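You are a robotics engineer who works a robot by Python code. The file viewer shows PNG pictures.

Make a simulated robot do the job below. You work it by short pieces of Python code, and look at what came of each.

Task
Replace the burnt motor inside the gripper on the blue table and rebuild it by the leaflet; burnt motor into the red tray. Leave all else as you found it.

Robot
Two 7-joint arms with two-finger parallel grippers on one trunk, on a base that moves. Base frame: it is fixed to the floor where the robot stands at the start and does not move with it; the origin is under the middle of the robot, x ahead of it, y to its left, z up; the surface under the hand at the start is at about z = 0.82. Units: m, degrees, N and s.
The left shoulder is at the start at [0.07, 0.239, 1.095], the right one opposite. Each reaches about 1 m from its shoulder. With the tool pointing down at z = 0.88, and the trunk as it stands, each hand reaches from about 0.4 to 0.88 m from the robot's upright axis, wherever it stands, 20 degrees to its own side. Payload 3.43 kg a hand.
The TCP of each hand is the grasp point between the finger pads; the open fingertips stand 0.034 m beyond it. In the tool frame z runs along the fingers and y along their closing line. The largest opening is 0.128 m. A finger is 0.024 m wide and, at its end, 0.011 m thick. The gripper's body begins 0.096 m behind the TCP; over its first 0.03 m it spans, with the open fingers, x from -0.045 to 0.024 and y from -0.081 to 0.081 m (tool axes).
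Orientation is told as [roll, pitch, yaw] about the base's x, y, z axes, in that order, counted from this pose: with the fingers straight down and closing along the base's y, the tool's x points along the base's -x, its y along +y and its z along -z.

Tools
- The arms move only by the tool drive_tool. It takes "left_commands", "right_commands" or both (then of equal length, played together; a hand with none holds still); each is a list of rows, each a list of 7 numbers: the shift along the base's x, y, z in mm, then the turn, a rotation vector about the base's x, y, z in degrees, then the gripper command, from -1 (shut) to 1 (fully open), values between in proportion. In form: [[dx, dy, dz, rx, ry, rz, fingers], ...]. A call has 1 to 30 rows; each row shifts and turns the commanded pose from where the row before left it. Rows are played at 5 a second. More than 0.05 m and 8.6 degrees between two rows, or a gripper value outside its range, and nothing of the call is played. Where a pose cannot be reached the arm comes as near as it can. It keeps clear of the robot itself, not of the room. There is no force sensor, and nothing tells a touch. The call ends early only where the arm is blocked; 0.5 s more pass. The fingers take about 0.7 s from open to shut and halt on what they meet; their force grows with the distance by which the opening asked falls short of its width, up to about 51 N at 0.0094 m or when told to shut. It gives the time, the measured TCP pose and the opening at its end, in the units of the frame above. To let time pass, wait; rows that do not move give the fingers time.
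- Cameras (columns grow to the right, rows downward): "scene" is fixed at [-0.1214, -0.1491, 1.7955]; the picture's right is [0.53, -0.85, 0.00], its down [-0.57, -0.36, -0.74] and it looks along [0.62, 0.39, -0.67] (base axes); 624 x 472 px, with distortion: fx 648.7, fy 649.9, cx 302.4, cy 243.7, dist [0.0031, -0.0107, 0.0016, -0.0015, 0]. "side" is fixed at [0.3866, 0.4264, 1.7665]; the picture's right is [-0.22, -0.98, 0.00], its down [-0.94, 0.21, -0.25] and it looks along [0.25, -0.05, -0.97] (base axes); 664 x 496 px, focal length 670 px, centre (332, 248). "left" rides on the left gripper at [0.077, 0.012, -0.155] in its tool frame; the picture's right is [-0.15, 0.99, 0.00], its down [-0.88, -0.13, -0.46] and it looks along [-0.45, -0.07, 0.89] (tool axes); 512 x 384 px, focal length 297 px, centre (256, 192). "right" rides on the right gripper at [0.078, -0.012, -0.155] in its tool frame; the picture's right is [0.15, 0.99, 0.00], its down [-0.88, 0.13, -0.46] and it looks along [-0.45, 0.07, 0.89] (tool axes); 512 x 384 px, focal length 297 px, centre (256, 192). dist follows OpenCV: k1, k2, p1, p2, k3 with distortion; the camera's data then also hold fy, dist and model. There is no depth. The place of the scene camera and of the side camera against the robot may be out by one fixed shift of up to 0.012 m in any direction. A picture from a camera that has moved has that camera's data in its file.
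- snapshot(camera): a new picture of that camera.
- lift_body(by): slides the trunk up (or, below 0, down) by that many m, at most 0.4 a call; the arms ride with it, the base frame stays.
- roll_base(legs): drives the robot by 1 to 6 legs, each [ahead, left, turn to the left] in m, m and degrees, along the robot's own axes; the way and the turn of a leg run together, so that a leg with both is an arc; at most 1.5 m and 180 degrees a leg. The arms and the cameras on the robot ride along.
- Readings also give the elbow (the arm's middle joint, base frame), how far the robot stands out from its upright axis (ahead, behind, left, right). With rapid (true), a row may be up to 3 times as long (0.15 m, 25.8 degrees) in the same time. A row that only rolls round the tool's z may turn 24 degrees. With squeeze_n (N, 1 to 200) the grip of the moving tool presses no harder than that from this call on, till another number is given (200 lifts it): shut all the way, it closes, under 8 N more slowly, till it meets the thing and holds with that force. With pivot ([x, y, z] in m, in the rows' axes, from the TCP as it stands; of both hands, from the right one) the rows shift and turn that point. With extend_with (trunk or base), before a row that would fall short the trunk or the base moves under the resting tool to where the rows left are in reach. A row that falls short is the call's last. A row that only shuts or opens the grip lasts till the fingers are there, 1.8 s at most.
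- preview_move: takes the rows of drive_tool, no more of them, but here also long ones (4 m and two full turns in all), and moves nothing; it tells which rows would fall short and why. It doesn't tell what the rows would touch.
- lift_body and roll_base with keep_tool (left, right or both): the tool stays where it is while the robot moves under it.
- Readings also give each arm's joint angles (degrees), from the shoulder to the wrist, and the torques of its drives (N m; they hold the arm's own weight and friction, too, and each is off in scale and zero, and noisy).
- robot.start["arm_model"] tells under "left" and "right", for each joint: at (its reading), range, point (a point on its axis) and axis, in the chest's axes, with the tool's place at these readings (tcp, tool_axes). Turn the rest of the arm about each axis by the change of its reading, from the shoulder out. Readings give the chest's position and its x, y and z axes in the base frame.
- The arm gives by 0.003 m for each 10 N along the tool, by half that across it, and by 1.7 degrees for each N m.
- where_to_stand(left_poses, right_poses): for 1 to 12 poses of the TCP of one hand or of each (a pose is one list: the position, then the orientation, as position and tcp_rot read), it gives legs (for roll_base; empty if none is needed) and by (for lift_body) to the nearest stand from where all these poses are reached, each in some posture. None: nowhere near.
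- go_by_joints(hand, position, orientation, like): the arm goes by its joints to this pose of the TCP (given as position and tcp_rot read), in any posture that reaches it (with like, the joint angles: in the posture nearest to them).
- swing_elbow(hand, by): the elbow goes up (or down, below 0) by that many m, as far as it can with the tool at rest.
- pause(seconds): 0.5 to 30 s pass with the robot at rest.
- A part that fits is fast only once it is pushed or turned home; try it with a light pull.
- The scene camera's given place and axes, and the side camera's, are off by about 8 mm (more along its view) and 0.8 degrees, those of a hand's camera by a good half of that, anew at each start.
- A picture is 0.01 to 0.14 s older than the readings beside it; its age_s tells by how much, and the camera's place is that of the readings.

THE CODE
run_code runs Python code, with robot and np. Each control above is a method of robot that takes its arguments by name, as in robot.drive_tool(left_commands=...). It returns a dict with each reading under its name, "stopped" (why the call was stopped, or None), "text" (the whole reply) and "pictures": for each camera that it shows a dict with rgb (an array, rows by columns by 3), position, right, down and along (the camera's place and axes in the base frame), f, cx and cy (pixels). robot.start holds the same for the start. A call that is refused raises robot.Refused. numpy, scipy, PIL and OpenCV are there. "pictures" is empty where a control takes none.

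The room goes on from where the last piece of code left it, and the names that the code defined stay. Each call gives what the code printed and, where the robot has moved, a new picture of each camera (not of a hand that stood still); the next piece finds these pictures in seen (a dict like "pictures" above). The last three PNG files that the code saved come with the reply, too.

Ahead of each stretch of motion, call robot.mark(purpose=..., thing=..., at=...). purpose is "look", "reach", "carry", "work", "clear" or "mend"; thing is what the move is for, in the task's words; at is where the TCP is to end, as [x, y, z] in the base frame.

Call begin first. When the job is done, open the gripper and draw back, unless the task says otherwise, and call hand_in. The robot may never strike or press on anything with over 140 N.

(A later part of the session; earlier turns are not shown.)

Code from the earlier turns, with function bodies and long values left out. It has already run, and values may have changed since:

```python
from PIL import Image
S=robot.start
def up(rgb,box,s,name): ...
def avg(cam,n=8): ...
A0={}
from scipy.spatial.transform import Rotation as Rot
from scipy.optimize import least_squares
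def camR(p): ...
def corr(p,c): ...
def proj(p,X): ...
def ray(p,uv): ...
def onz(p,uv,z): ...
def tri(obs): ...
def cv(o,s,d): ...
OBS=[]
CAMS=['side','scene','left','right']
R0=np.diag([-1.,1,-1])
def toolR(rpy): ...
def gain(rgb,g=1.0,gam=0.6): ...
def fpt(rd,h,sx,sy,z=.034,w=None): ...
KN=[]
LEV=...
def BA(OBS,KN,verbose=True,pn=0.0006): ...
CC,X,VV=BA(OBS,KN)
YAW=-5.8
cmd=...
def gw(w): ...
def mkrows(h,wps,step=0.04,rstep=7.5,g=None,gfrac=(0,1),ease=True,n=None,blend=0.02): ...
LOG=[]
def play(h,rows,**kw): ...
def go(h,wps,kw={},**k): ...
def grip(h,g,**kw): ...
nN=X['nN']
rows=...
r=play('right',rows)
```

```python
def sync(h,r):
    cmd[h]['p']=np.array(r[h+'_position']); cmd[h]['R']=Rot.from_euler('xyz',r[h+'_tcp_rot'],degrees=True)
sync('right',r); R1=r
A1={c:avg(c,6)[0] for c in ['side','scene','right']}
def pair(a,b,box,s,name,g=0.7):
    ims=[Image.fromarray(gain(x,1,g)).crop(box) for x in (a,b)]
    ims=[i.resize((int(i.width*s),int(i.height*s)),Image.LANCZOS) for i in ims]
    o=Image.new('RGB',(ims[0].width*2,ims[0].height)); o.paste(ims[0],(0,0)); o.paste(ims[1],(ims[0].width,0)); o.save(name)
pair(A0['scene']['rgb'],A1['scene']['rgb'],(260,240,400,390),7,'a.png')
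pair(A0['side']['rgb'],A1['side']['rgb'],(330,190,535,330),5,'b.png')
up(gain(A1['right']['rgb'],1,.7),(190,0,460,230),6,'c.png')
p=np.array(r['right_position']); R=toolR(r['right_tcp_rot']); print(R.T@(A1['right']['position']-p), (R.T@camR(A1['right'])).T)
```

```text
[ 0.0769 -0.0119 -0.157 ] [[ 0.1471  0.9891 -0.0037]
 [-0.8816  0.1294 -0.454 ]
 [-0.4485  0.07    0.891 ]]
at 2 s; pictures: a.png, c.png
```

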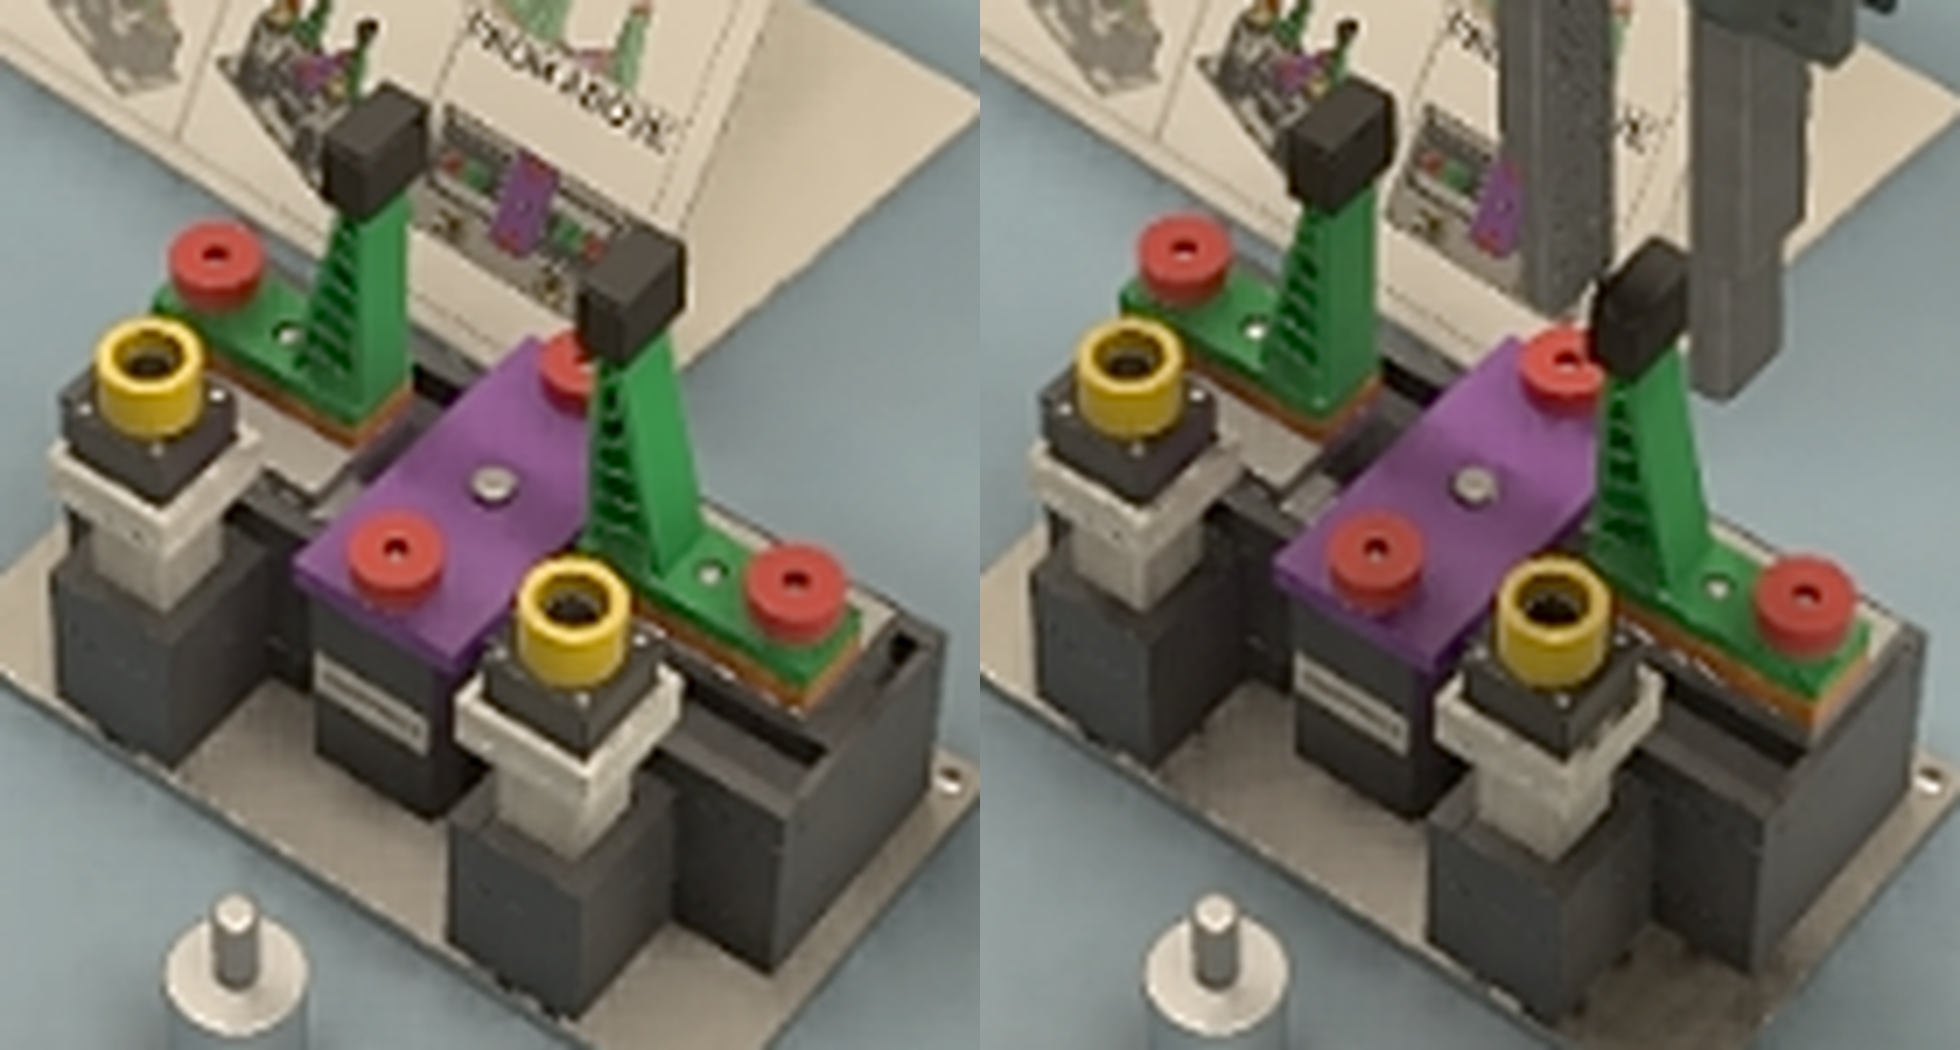

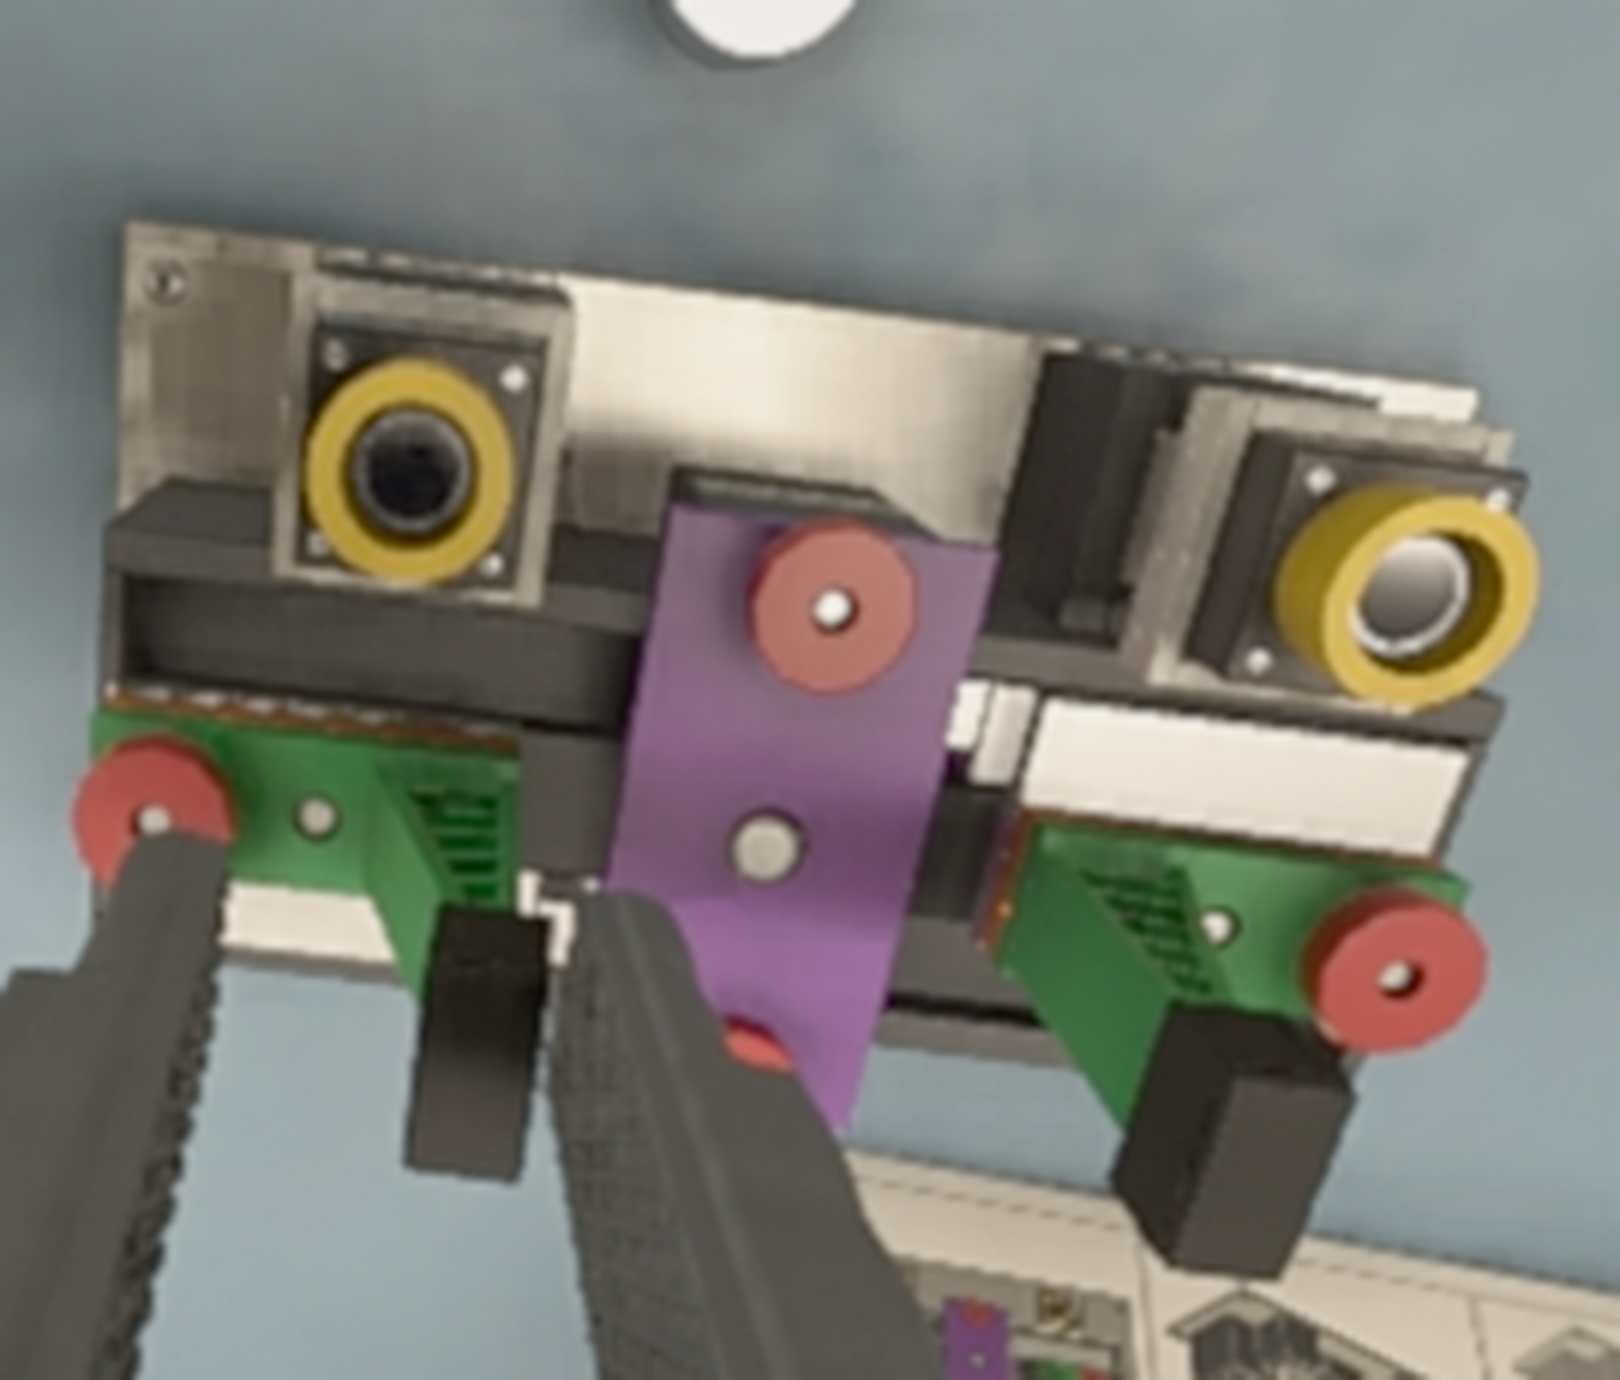

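```python
OBS.append(('right',A1['right'],cv((190,0),6,dict(sFR=(165,281),cFR=(125,222),cFL=(1478,388),nN=(836,607),shaft=(766,848),yR=(410,474),yL=(1431,600),vNR=(671,505),vNL=(998,551),vFL=(848,1132),hNR=(106,533)))))
OBS[-1][2].update(rFL=(131.3,165.3),rNL=(143.3,52.5),rFR=(19.5,133.5))
up(gain(A1['right']['rgb'],1,1),(0,0,170,180),8,'a.png')
for k in ['rFL','rNL','rFR']: OBS[-1][2].pop(k)
CC,X,VV=BA(OBS,KN,pn=0.001)
```

```text
side [ 4.8043 -1.794  10.1766] [ 0.3363 -0.3298  0.2225]
scene [ 8.0993  4.5638 12.6716] [ 0.5768 -0.498   0.1719]
left [ 3.5884 -0.5784 -0.154 ] [-0.18   -0.2115  0.089 ]
right [0.0305 5.425  3.9865] [ 0.2631 -0.1016  0.1609]
 view 2 right [ 0.14  0.54 -0.63] [ 0.03  0.02 -0.01]
 view 3 left [-0.14 -0.1  -1.26] [-0.01 -0.03 -0.  ]
 view 4 right [0.61 0.67 1.66] [-0.04 -0.    0.03]
b1NL [ 0.6246 -0.0049  0.8337] [0.5, 0.1, 0.3]
b1NR [ 0.602  -0.0812  0.8337] [0.1, 0.2, 0.1]
b2FL [0.5703 0.0114 0.8338] [0.1, 0.4, 0.2]
b2FR [ 0.5477 -0.0656  0.8337] [0.5, 0.3, 0.1]
b2NL [0.5516 0.0165 0.8337] [0.1, 0.2, 0.1]
b2NR [ 0.5295 -0.0599  0.8337] [0.2, 0.2]
cBL [0.6599 0.3648 0.8234] [0.1, 0.1]
cBR [0.6335 0.1112 0.8234] [0.2, 0.1]
cFL [0.5245 0.379  0.8235] [0.1, 0.3, 0.3, 0.2]
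cFR [0.4994 0.1244 0.8234] [0.1, 0.4, 0.3, 0.3]
hFR [0.618  0.1228 0.8907] [0.2, 0.4, 0.1]
hNR [0.5443 0.1306 0.8905] [0.5, 0.2, 1.0]
kLa [0.5844 0.2923 1.007 ] [0.3, 1.1]
kLb [0.5824 0.2776 1.0071] [0.0, 0.1]
kRa [0.5753 0.2119 1.0072] [0.2, 0.4]
kRb [0.5737 0.1983 1.0072] [0.2, 0.3]
kRc [0.6001 0.1949 1.0072] [0.3, 0.6]
mB [0.4561 0.2351 0.8523] [0.1, 0.3, 0.2]
mS [0.456  0.2356 0.8776] [0.1, 0.1, 0.1]
nF [0.6346 0.2393 0.9128] [0.1, 0.0]
nL [0.6026 0.336  0.9287] [0.1, 0.3]
nN [0.5509 0.2478 0.9129] [0.1, 0.3, 0.2]
nR [0.583  0.151  0.9286] [0.2, 0.2, 0.1]
pL [0.6002 0.3112 0.9135] [0.1, 0.1, 0.1]
pR [0.5858 0.1757 0.9136] [0.0, 0.2, 0.1]
rFL [0.6605 0.0004 0.8217] [0.3, 0.1, 0.1]
rFR [ 0.6174 -0.1439  0.8218] [0.2, 0.1]
rNL [0.5165 0.0433 0.8217] [0.1, 0.1]
sBL [0.651  0.3587 0.8249] [0.2, 0.4]
sBR [0.6264 0.1194 0.8249] [0.4, 0.2]
sFL [0.5332 0.3704 0.8249] [0.1, 0.2, 0.2]
sFR [0.5094 0.1314 0.825 ] [0.1, 0.3, 0.4, 0.4, 0.2]
shaft [0.5931 0.2432 0.9011] [0.2, 0.2, 0.2]
vFL [0.6472 0.2639 0.8993] [0.6, 0.2]
vFR [0.6417 0.2126 0.8994] [0.2, 0.1]
vNL [0.5438 0.2742 0.8993] [0.4, 0.4, 0.4]
vNR [0.5384 0.2228 0.8993] [0.6, 0.1, 0.3]
yL [0.5408 0.3151 0.9553] [0.2, 0.1, 0.1]
yR [0.5277 0.1838 0.9554] [0.2, 0.5, 0.1, 0.1]
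KN [('right', [0.0, -0.7]), ('right', [0.0, 0.7]), ('right', [0.1, -1.1]), ('right', [-0.6, 0.4]), ('left', [0.3, -1.0]), ('left', [0.7, 0.5]), ('left', [-0.4, -0.4]), ('left', [-0.2, 1.1]), ('scene', [-0.3, -1.2]), ('scene', [-0.0, -0.1]), ('scene', [0.1, -0.1]), ('side', [-0.1, -0.9]), ('side', [0.2, 0.4])]
at 2 s; pictures: a.png
```

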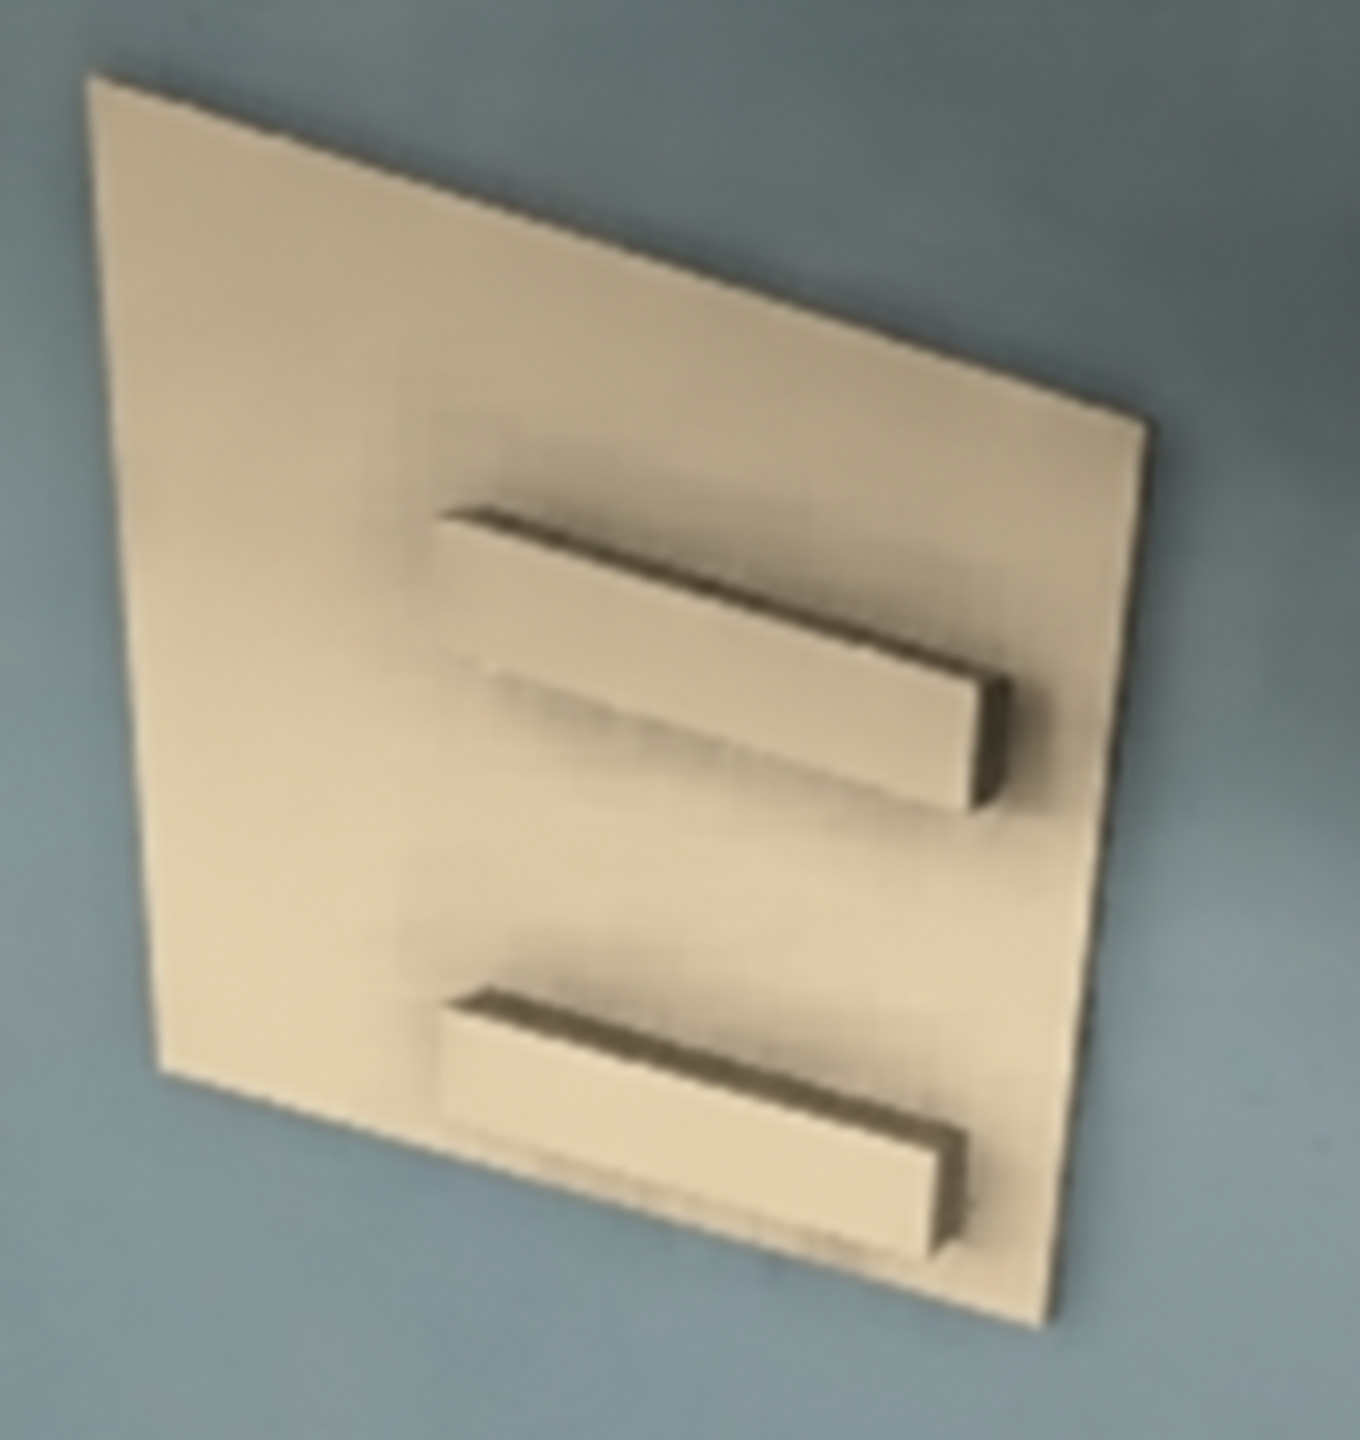

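```python
OBS[-1][2].update(cv((0,0),8,dict(rFL=(1044,1329),rNL=(1146,426),rFR=(160,1069),b2NL=(978,681),b2NR=(438,518),b2FL=(971,813),b1NL=(937,1151),b1NR=(443,1004))))
cmd['right']['g']=gw(0.042)
p=cmd['right']['p'].copy()
robot.mark(purpose='mend',thing='right hand clear of the black pad',at=[float(p[0]),float(p[1]+.002),1.075])
r=go('right',[(p+[-.002,.003,0.032],cmd['right']['R'].as_euler('xyz',degrees=True))],step=0.02,ease=False)
nN=X['nN']
robot.mark(purpose='reach',thing='near red nut of the cover',at=[float(nN[0]),float(nN[1]),0.936])
r=go('right',[((nN[0],nN[1],1.075),YAW),((nN[0],nN[1],0.985),YAW)],step=0.03,blend=0.015)
```

```text
t=4.0 stopped=None cmd=[0.5692 0.1895 1.0757] [-3.  -1.1 -7.6] read=[0.5682, 0.1877, 1.0781] [-3.1, -1.0, -7.6] w=0.042 d=[-1.  -1.8  2.4]
   q [111.9, -13.1, -85.8, 60.5, -72.3, 102.4, -97.0] tau [22.7, 4.62, 10.32, -5.8, -0.37, -0.03, -0.06] chest [0.0032, 0.002, 1.0961]
t=5.9 stopped=None cmd=[0.5509 0.2478 0.985 ] [ 0.   0.  -5.8] read=[0.5477, 0.2446, 0.988] [-0.2, 0.3, -5.8] w=0.042 d=[-3.2 -3.2  3. ]
   q [104.6, -17.6, -88.5, 62.0, -76.3, 93.9, -94.2] tau [23.82, 3.54, 9.18, -4.62, -0.52, -0.24, 0.14] chest [0.0032, 0.0022, 1.0961]
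at 6 s; pictures: scene, right, side
```

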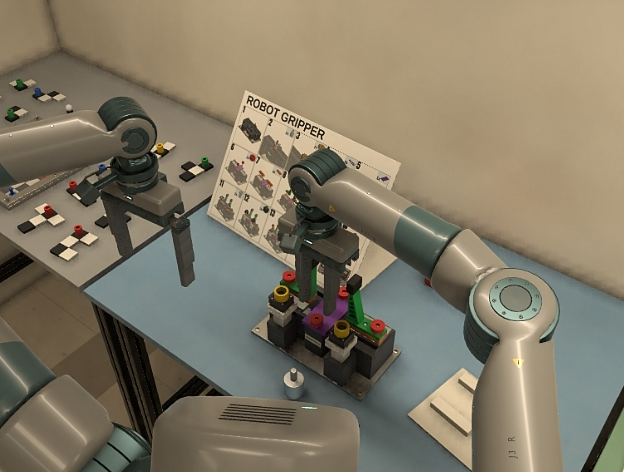

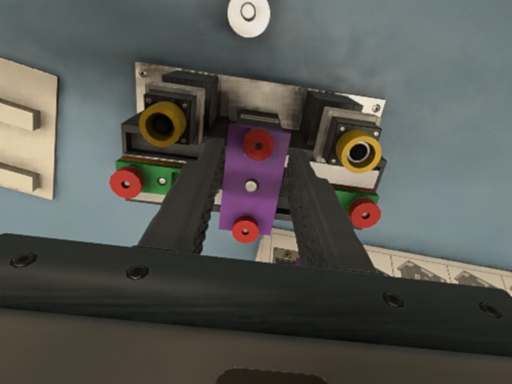

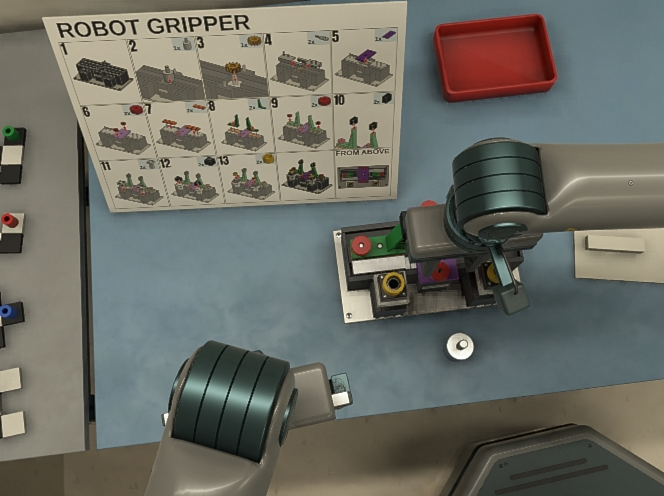

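```python
R2=r
A2={c:avg(c,8)[0] for c in ['side','scene','right']}
def camintool(r,pic,h='right'):
    p=np.array(r[h+'_position']); R=toolR(r[h+'_tcp_rot']); return R.T@(pic['position']-p), (R.T@camR(pic))
print(camintool(r,A2['right']))
up(gain(A2['right']['rgb'],1,.75),(100,0,400,260),6,'a.png')
up(gain(A2['scene']['rgb'],1,.7),(270,240,380,350),10,'b.png')
```

```text
(array([ 0.0773, -0.0108, -0.1561]), array([[ 0.1461, -0.8792, -0.4534],
       [ 0.9893,  0.1306,  0.0655],
       [ 0.0016, -0.4581,  0.8889]]))
at 6 s; pictures: a.png, b.png
```

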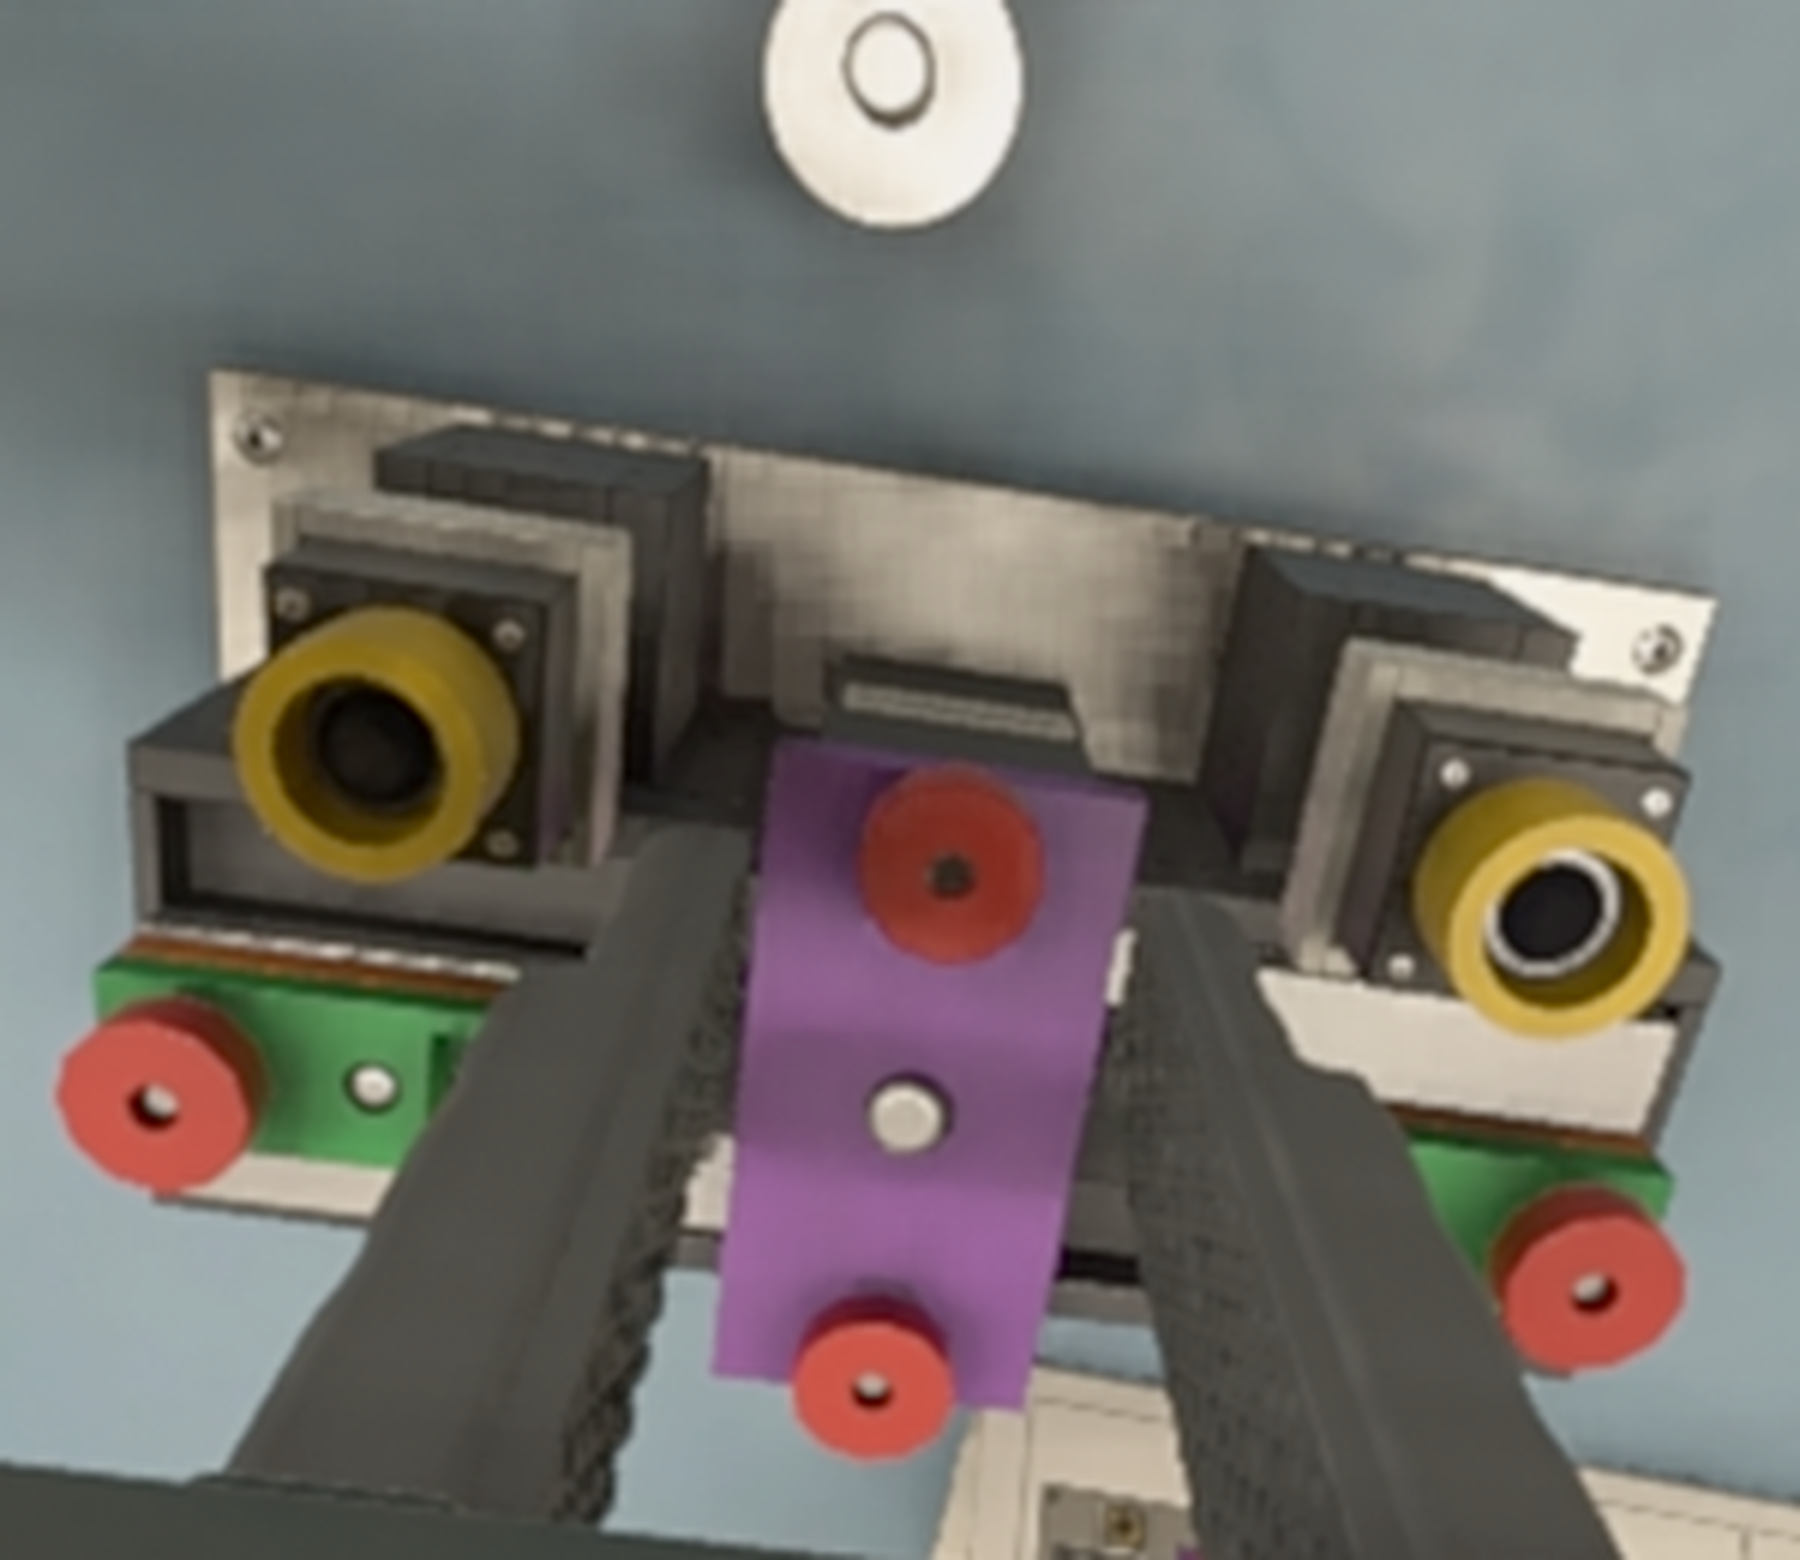

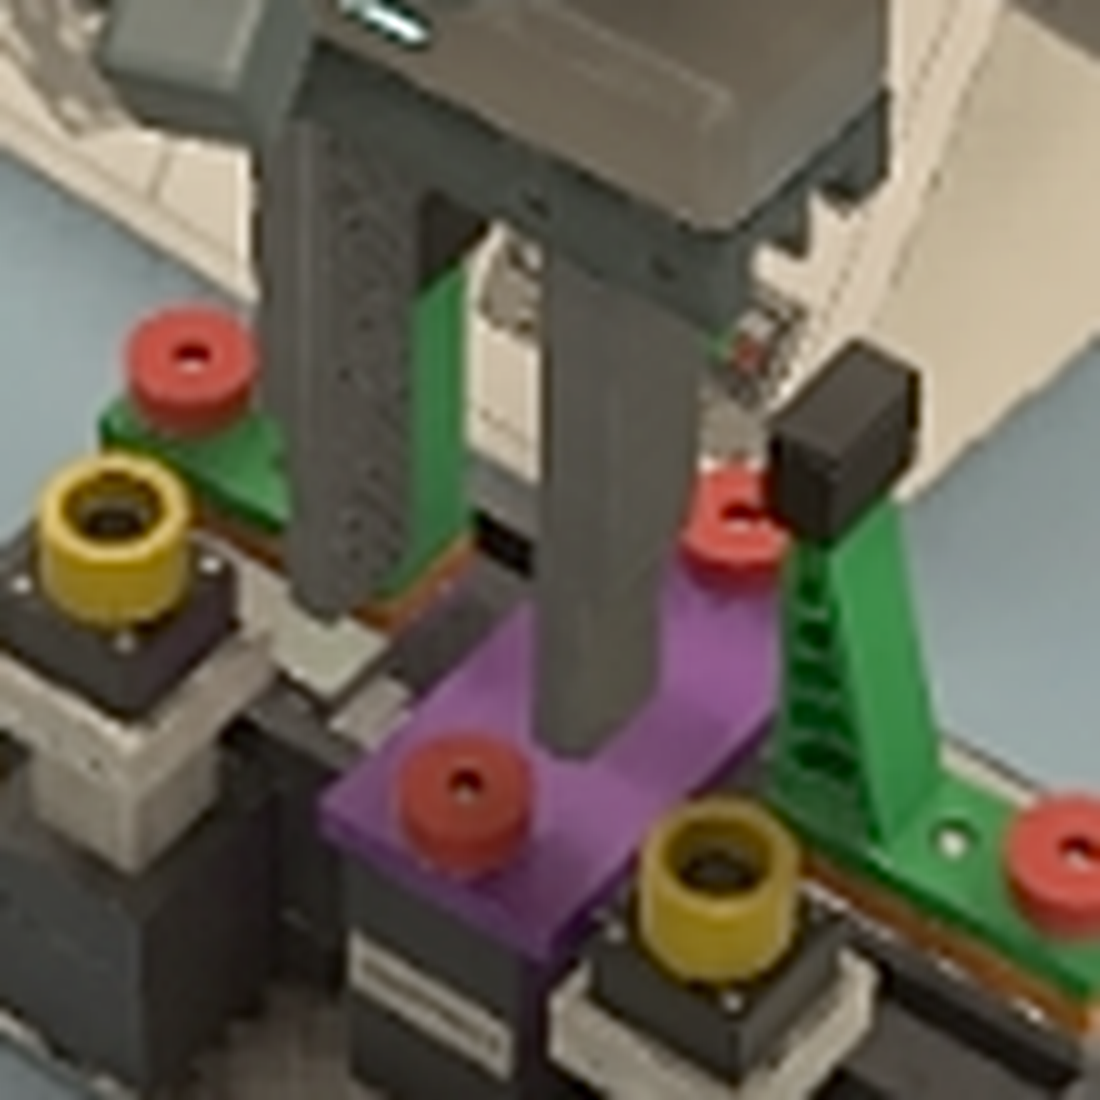

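```python
def T_(R,p): T=np.eye(4); T[:3,:3]=R; T[:3,3]=p; return T
def Tread(r,h): return T_(toolR(r[h+'_tcp_rot']),r[h+'_position'])
def Tcam(p): return T_(camR(p),p['position'])
def dT(v): return T_(Rot.from_rotvec(v[3:6]).as_matrix(),v[:3])
def lg(T): return np.r_[T[:3,3],Rot.from_matrix(T[:3,:3]).as_rotvec()]
def picT(T,like): 
    q=dict(like); q['position']=T[:3,3]; q['right'],q['down'],q['along']=T[:3,:3].T; return q
def orth(M): U,_,V=np.linalg.svd(M); return U@V
Rm=orth(np.array([[0.146,0.9893,0],[-0.8807,0.130,-0.4557],[-0.4506,0.0665,0.890]]).T)
Ml=np.diag([1,-1,1])@Rm@np.diag([-1,1,1])
MN={'right':T_(Rm,[0.0775,-0.0117,-0.1553]),'left':T_(Ml,[0.077,0.0115,-0.1553])}
def Tcmd(h): return T_(cmd[h]['R'].as_matrix()@R0,cmd[h]['p'].copy())
FIX=[('side',A0['side'],OBS[0][2]),('scene',A0['scene'],OBS[1][2])]
HV=[dict(h='right',pic=A0['right'],rd=S,d=OBS[2][2],cmd=None),dict(h='left',pic=A0['left'],rd=S,d=OBS[3][2],cmd=None),
    dict(h='right',pic=A1['right'],rd=R1,d=OBS[4][2],cmd=None)]
d=cv((100,0),6,dict(sFR=(259,437),sFL=(1657,649),cFR=(211,371),cFL=(1716,601),nN=(949,877),nF=(872,1390),shaft=(905,1118),yR=(358,764),yL=(1568,924),vNR=(777,754),vNL=(1146,800),vFL=(1024,1411),vFR=(714,1372),hNR=(129,745),mS=(888,66),mB=(894,79),hFR=(152,1200)))
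HV.append(dict(h='right',pic=A2['right'],rd=R2,d=d,cmd=Tcmd('right')))
# finger corners seen in hand cams: (hand, sx, sy, width, uv)
FT=[]
for (sx,sy),uv in cv((90,110),5,{(1,-1):(342,102),(-1,-1):(343,267),(1,1):(1315,238),(-1,1):(1270,388)}).items(): FT.append(('right',sx,sy,0.128,uv))
for (sx,sy),uv in cv((120,115),6,{(1,-1):(239,289),(-1,-1):(294,462),(1,1):(1375,126),(-1,1):(1375,315)}).items(): FT.append(('left',sx,sy,0.128,uv))
for (sx,sy),uv in cv((100,0),6,{(1,-1):(752,828),(1,1):(1137,890)}).items(): FT.append(('right',sx,sy,0.042,uv))
# finger corners seen in fixed cams: (cam, view index, sx, sy, width, uv)
FF=[('scene',0,1,-1,.128,(488.2,341.7)),('scene',1,-1,1,.128,(130,248.9)),('scene',1,1,1,.128,(120.2,256.8)),('side',0,-1,-1,.128,(642.8,146.6)),('side',0,1,-1,.128,(648.8,162.2)),('scene',3,1,1,.042,(303.5,302.0))]
from scipy.sparse import lil_matrix
def BA2(verbose=True):
    alld=[d for _,_,d in FIX]+[v['d'] for v in HV]
    names=sorted({k for d in alld for k in d if sum(k in e for e in alld)>=2}); ix={k:i for i,k in enumerate(names)}
    allp=[p for _,p,_ in FIX]+[v['pic'] for v in HV]
    X0=np.array([X[k] if k in X else tri([(p,d[k]) for p,d in zip(allp,alld) if k in d]) for k in names])
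    nv=len(HV); TR=[Tread(v['rd'],v['h']) for v in HV]; TP=[Tcam(v['pic'])@np.linalg.inv(MN[v['h']]) for v in HV]
    def unpack(x):
        C={'side':x[0:6],'scene':x[6:12]}; M={'left':MN['left']@dT(x[12:18]),'right':MN['right']@dT(x[18:24])}
        off=x[24:30]; wx=0.0115+x[30]
        TH=[TR[j]@dT(x[31+6*j:37+6*j]) for j in range(nv)]
        return C,M,off,wx,TH,x[31+6*nv:].reshape(-1,3)
    def res(x):
        C,M,off,wx,TH,Xs=unpack(x); r=[]
        FP={c:corr(p,C[c]) for c,p,_ in FIX}
        cams=[FP[c] for c,_,_ in FIX]+[picT(TH[j]@M[v['h']],v['pic']) for j,v in enumerate(HV)]
        for q,d in zip(cams,alld):
            ks=[k for k in d if k in ix]
            r.append(((proj(q,Xs[[ix[k] for k in ks]])-np.array([d[k] for k in ks]))/0.3).ravel())
        sg=np.r_[[0.0014]*3,[np.radians(0.17)]*3]
        for j,v in enumerate(HV):
            r.append(lg(np.linalg.inv(TR[j])@TH[j])/sg); r.append(lg(np.linalg.inv(TP[j])@TH[j])/sg)
            if v['cmd'] is not None:
                e=np.r_[TH[j][:3,3]-v['cmd'][:3,3],Rot.from_matrix(TH[j][:3,:3]@v['cmd'][:3,:3].T).as_rotvec()]-off
                r.append(e/np.r_[[0.0006]*3,[np.radians(0.12)]*3])
        r.append(off/np.r_[[0.003]*3,[np.radians(0.3)]*3]); r.append([x[30]/0.0005])
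        for h,sx,sy,w,uv in FT: r.append((proj(picT(M[h],A0[h]),[sx*wx,sy*w/2,0.034])-uv)/0.4)
        for c,j,sx,sy,w,uv in FF: r.append((proj(FP[c],(TH[j]@[sx*wx,sy*w/2,0.034,1])[:3])-uv)/0.6)
        for g in LEV:
            z=np.array([Xs[ix[k],2] for k in g if k in ix])
            if len(z)>1: r.append((z-z.mean())/0.0003)
        r.append(x[0:12]/np.tile(np.r_[[.009]*3,[np.radians(.6)]*3],2)); r.append(x[12:24]/np.tile(np.r_[[.0035]*3,[np.radians(.35)]*3],2))
        return np.concatenate(r)
    o=least_squares(res,np.r_[np.zeros(31+6*nv),X0.ravel()],loss='soft_l1',x_scale=0.001,max_nfev=40)
    C,M,off,wx,TH,Xs=unpack(o.x); Xd=dict(zip(names,Xs))
    if verbose:
        for c in C: print(c,C[c][:3]*1000,np.degrees(C[c][3:]))
        for h,i in (('left',12),('right',18)): print(h,M[h][:3,3],np.degrees(o.x[i+3:i+6]))
        print('off',off[:3]*1000,np.degrees(off[3:]),'wx',wx)
        for j,v in enumerate(HV):
            q=picT(TH[j]@M[v['h']],v['pic'])
            print(j,v['h'],TH[j][:3,3],np.round(Rot.from_matrix(TH[j][:3,:3]@R0).as_euler('xyz',degrees=True),2),'-read',np.round((TH[j]-TR[j])[:3,3]*1000,1),'-pic',np.round((TH[j]-TP[j])[:3,3]*1000,1),
                  '-cmd',None if v['cmd'] is None else np.round((TH[j]-v['cmd'])[:3,3]*1000,1),{k:round(float(np.linalg.norm(proj(q,Xd[k])-v['d'][k])),1) for k in v['d'] if k in Xd and np.linalg.norm(proj(q,Xd[k])-v['d'][k])>.6})
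        print('FT',[np.round(proj(picT(M[h],A0[h]),[sx*wx,sy*w/2,0.034])-uv,1).tolist() for h,sx,sy,w,uv in FT])
        print('FF',[np.round(proj(corr(A0[c],C[c]),(TH[j]@[sx*wx,sy*w/2,0.034,1])[:3])-uv,1).tolist() for c,j,sx,sy,w,uv in FF])
    return C,M,off,TH,Xd
CC,M,OFF,TH,X=BA2()
for k in X: print(k,X[k])
print('nN in tool',(np.linalg.inv(TH[3])@np.r_[X['nN'],1]))
```

```text
side [ 5.5897 -2.4826 13.6844] [ 0.2921 -0.3393  0.2375]
scene [ 9.5667  5.276  16.6637] [ 0.5795 -0.5517  0.2183]
left [ 0.0759  0.0128 -0.1557] [-0.1121 -0.2265  0.0714]
right [ 0.0699 -0.0098 -0.1527] [ 0.2816 -0.0441  0.2016]
off [-2.8059 -2.55    3.131 ] [-0.1805  0.1082  0.0101] wx 0.011302344065294555
0 right [0.6307 0.0287 0.9973] [-0.08  0.12  0.08] -read [ 0.1  0.7 -0.4] -pic [-0.8 -0.3  1. ] -cmd None {}
1 left [0.4165 0.4879 1.0622] [-0.04  0.03  0.04] -read [ 0.1 -1.2  0.5] -pic [-0.6  1.  -0.3] -cmd None {}
2 right [0.5721 0.1867 1.0444] [-2.89 -1.01 -7.63] -read [0.9 0.2 0.7] -pic [ 0.6 -0.2 -0.9] -cmd None {'vNR': 1.0, 'hNR': 1.0}
3 right [0.548  0.2451 0.9882] [-0.22  0.1  -5.79] -read [0.3 0.5 0.2] -pic [-0.4 -0.1 -0.8] -cmd [-2.9 -2.6  3.2] {'yL': 0.7, 'vNR': 0.7}
FT [[-0.0, -0.1], [-0.1, -0.3], [0.0, -0.3], [-0.3, -0.1], [0.0, -0.2], [0.1, 0.0], [-0.2, -0.0], [0.0, 0.2], [0.3, 1.6], [-0.0, 0.1]]
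FF [[-0.2, -1.5], [-0.5, -0.1], [-0.1, -0.4], [-0.0, -0.7], [0.1, -0.1], [-0.2, 0.2]]
b1NL [ 0.6243 -0.0043  0.8334]
b1NR [ 0.6018 -0.0803  0.8334]
b2FL [0.5703 0.0121 0.8335]
b2FR [ 0.5478 -0.0646  0.8334]
b2NL [0.5515 0.0171 0.8334]
b2NR [ 0.5298 -0.0589  0.8333]
cBL [0.6595 0.3642 0.8236]
cBR [0.6331 0.1114 0.8236]
cFL [0.5249 0.3784 0.8236]
cFR [0.4996 0.1246 0.8235]
hFR [0.6177 0.123  0.8905]
hNR [0.5444 0.1308 0.8901]
kLa [0.5845 0.2919 1.0062]
kLb [0.5825 0.2772 1.0064]
kRa [0.5754 0.2118 1.0064]
kRb [0.5739 0.1982 1.0065]
kRc [0.6002 0.1949 1.0064]
mB [0.4563 0.2353 0.8529]
mS [0.4566 0.2354 0.8774]
nF [0.6342 0.2391 0.9124]
nL [0.6026 0.3355 0.9283]
nN [0.5513 0.2475 0.9126]
nR [0.583  0.1511 0.9282]
pL [0.6002 0.3107 0.9132]
pR [0.5857 0.1757 0.9132]
rFL [0.6602 0.0011 0.8213]
rFR [ 0.6173 -0.1426  0.8213]
rNL [0.5169 0.0436 0.8212]
sBL [0.6507 0.3582 0.8249]
sBR [0.626  0.1197 0.825 ]
sFL [0.5334 0.3698 0.825 ]
sFR [0.5095 0.1316 0.825 ]
shaft [0.5929 0.2428 0.9011]
vFL [0.6471 0.2638 0.8982]
vFR [0.6415 0.213  0.8984]
vNL [0.544  0.2742 0.8983]
vNR [0.5392 0.2229 0.8983]
yL [0.5408 0.3147 0.9549]
yR [0.528  0.1838 0.9551]
nN in tool [-0.0031  0.0029  0.0756  1.    ]
at 6 s; pictures: none, as the robot has not moved
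```

```python
c=cmd['right']; c['p']=c['p']+OFF[:3]; c['R']=Rot.from_rotvec(OFF[3:])*c['R']
HV[3]['cmd']=Tcmd('right')
nN=X['nN']
robot.mark(purpose='reach',thing='near red nut of the cover',at=[float(nN[0]),float(nN[1]),0.9358])
r=go('right',[((nN[0],nN[1],0.965),YAW),((nN[0],nN[1],0.9358),YAW)],step=0.02,g=gw(0.038))
R3=r; A3={c:avg(c,8)[0] for c in ['scene','right']}
up(gain(A3['right']['rgb'],1,.75),(70,0,430,260),5,'a.png')
up(gain(A3['scene']['rgb'],1,.7),(270,260,380,370),10,'b.png')
```

```text
t=7.6 stopped=None cmd=[0.5513 0.2475 0.9358] [ 0.   0.  -5.8] read=[0.5531, 0.2478, 0.9352] [0.0, -0.1, -6.1] w=0.0379 d=[ 1.8  0.3 -0.6]
   q [100.4, -17.6, -91.5, 63.4, -79.3, 90.1, -93.5] tau [22.1, -0.29, 9.75, -4.87, -0.41, -0.01, -0.08] chest [0.0031, 0.0021, 1.0961]
at 8 s; pictures: scene, right, side, a.png, b.png
```

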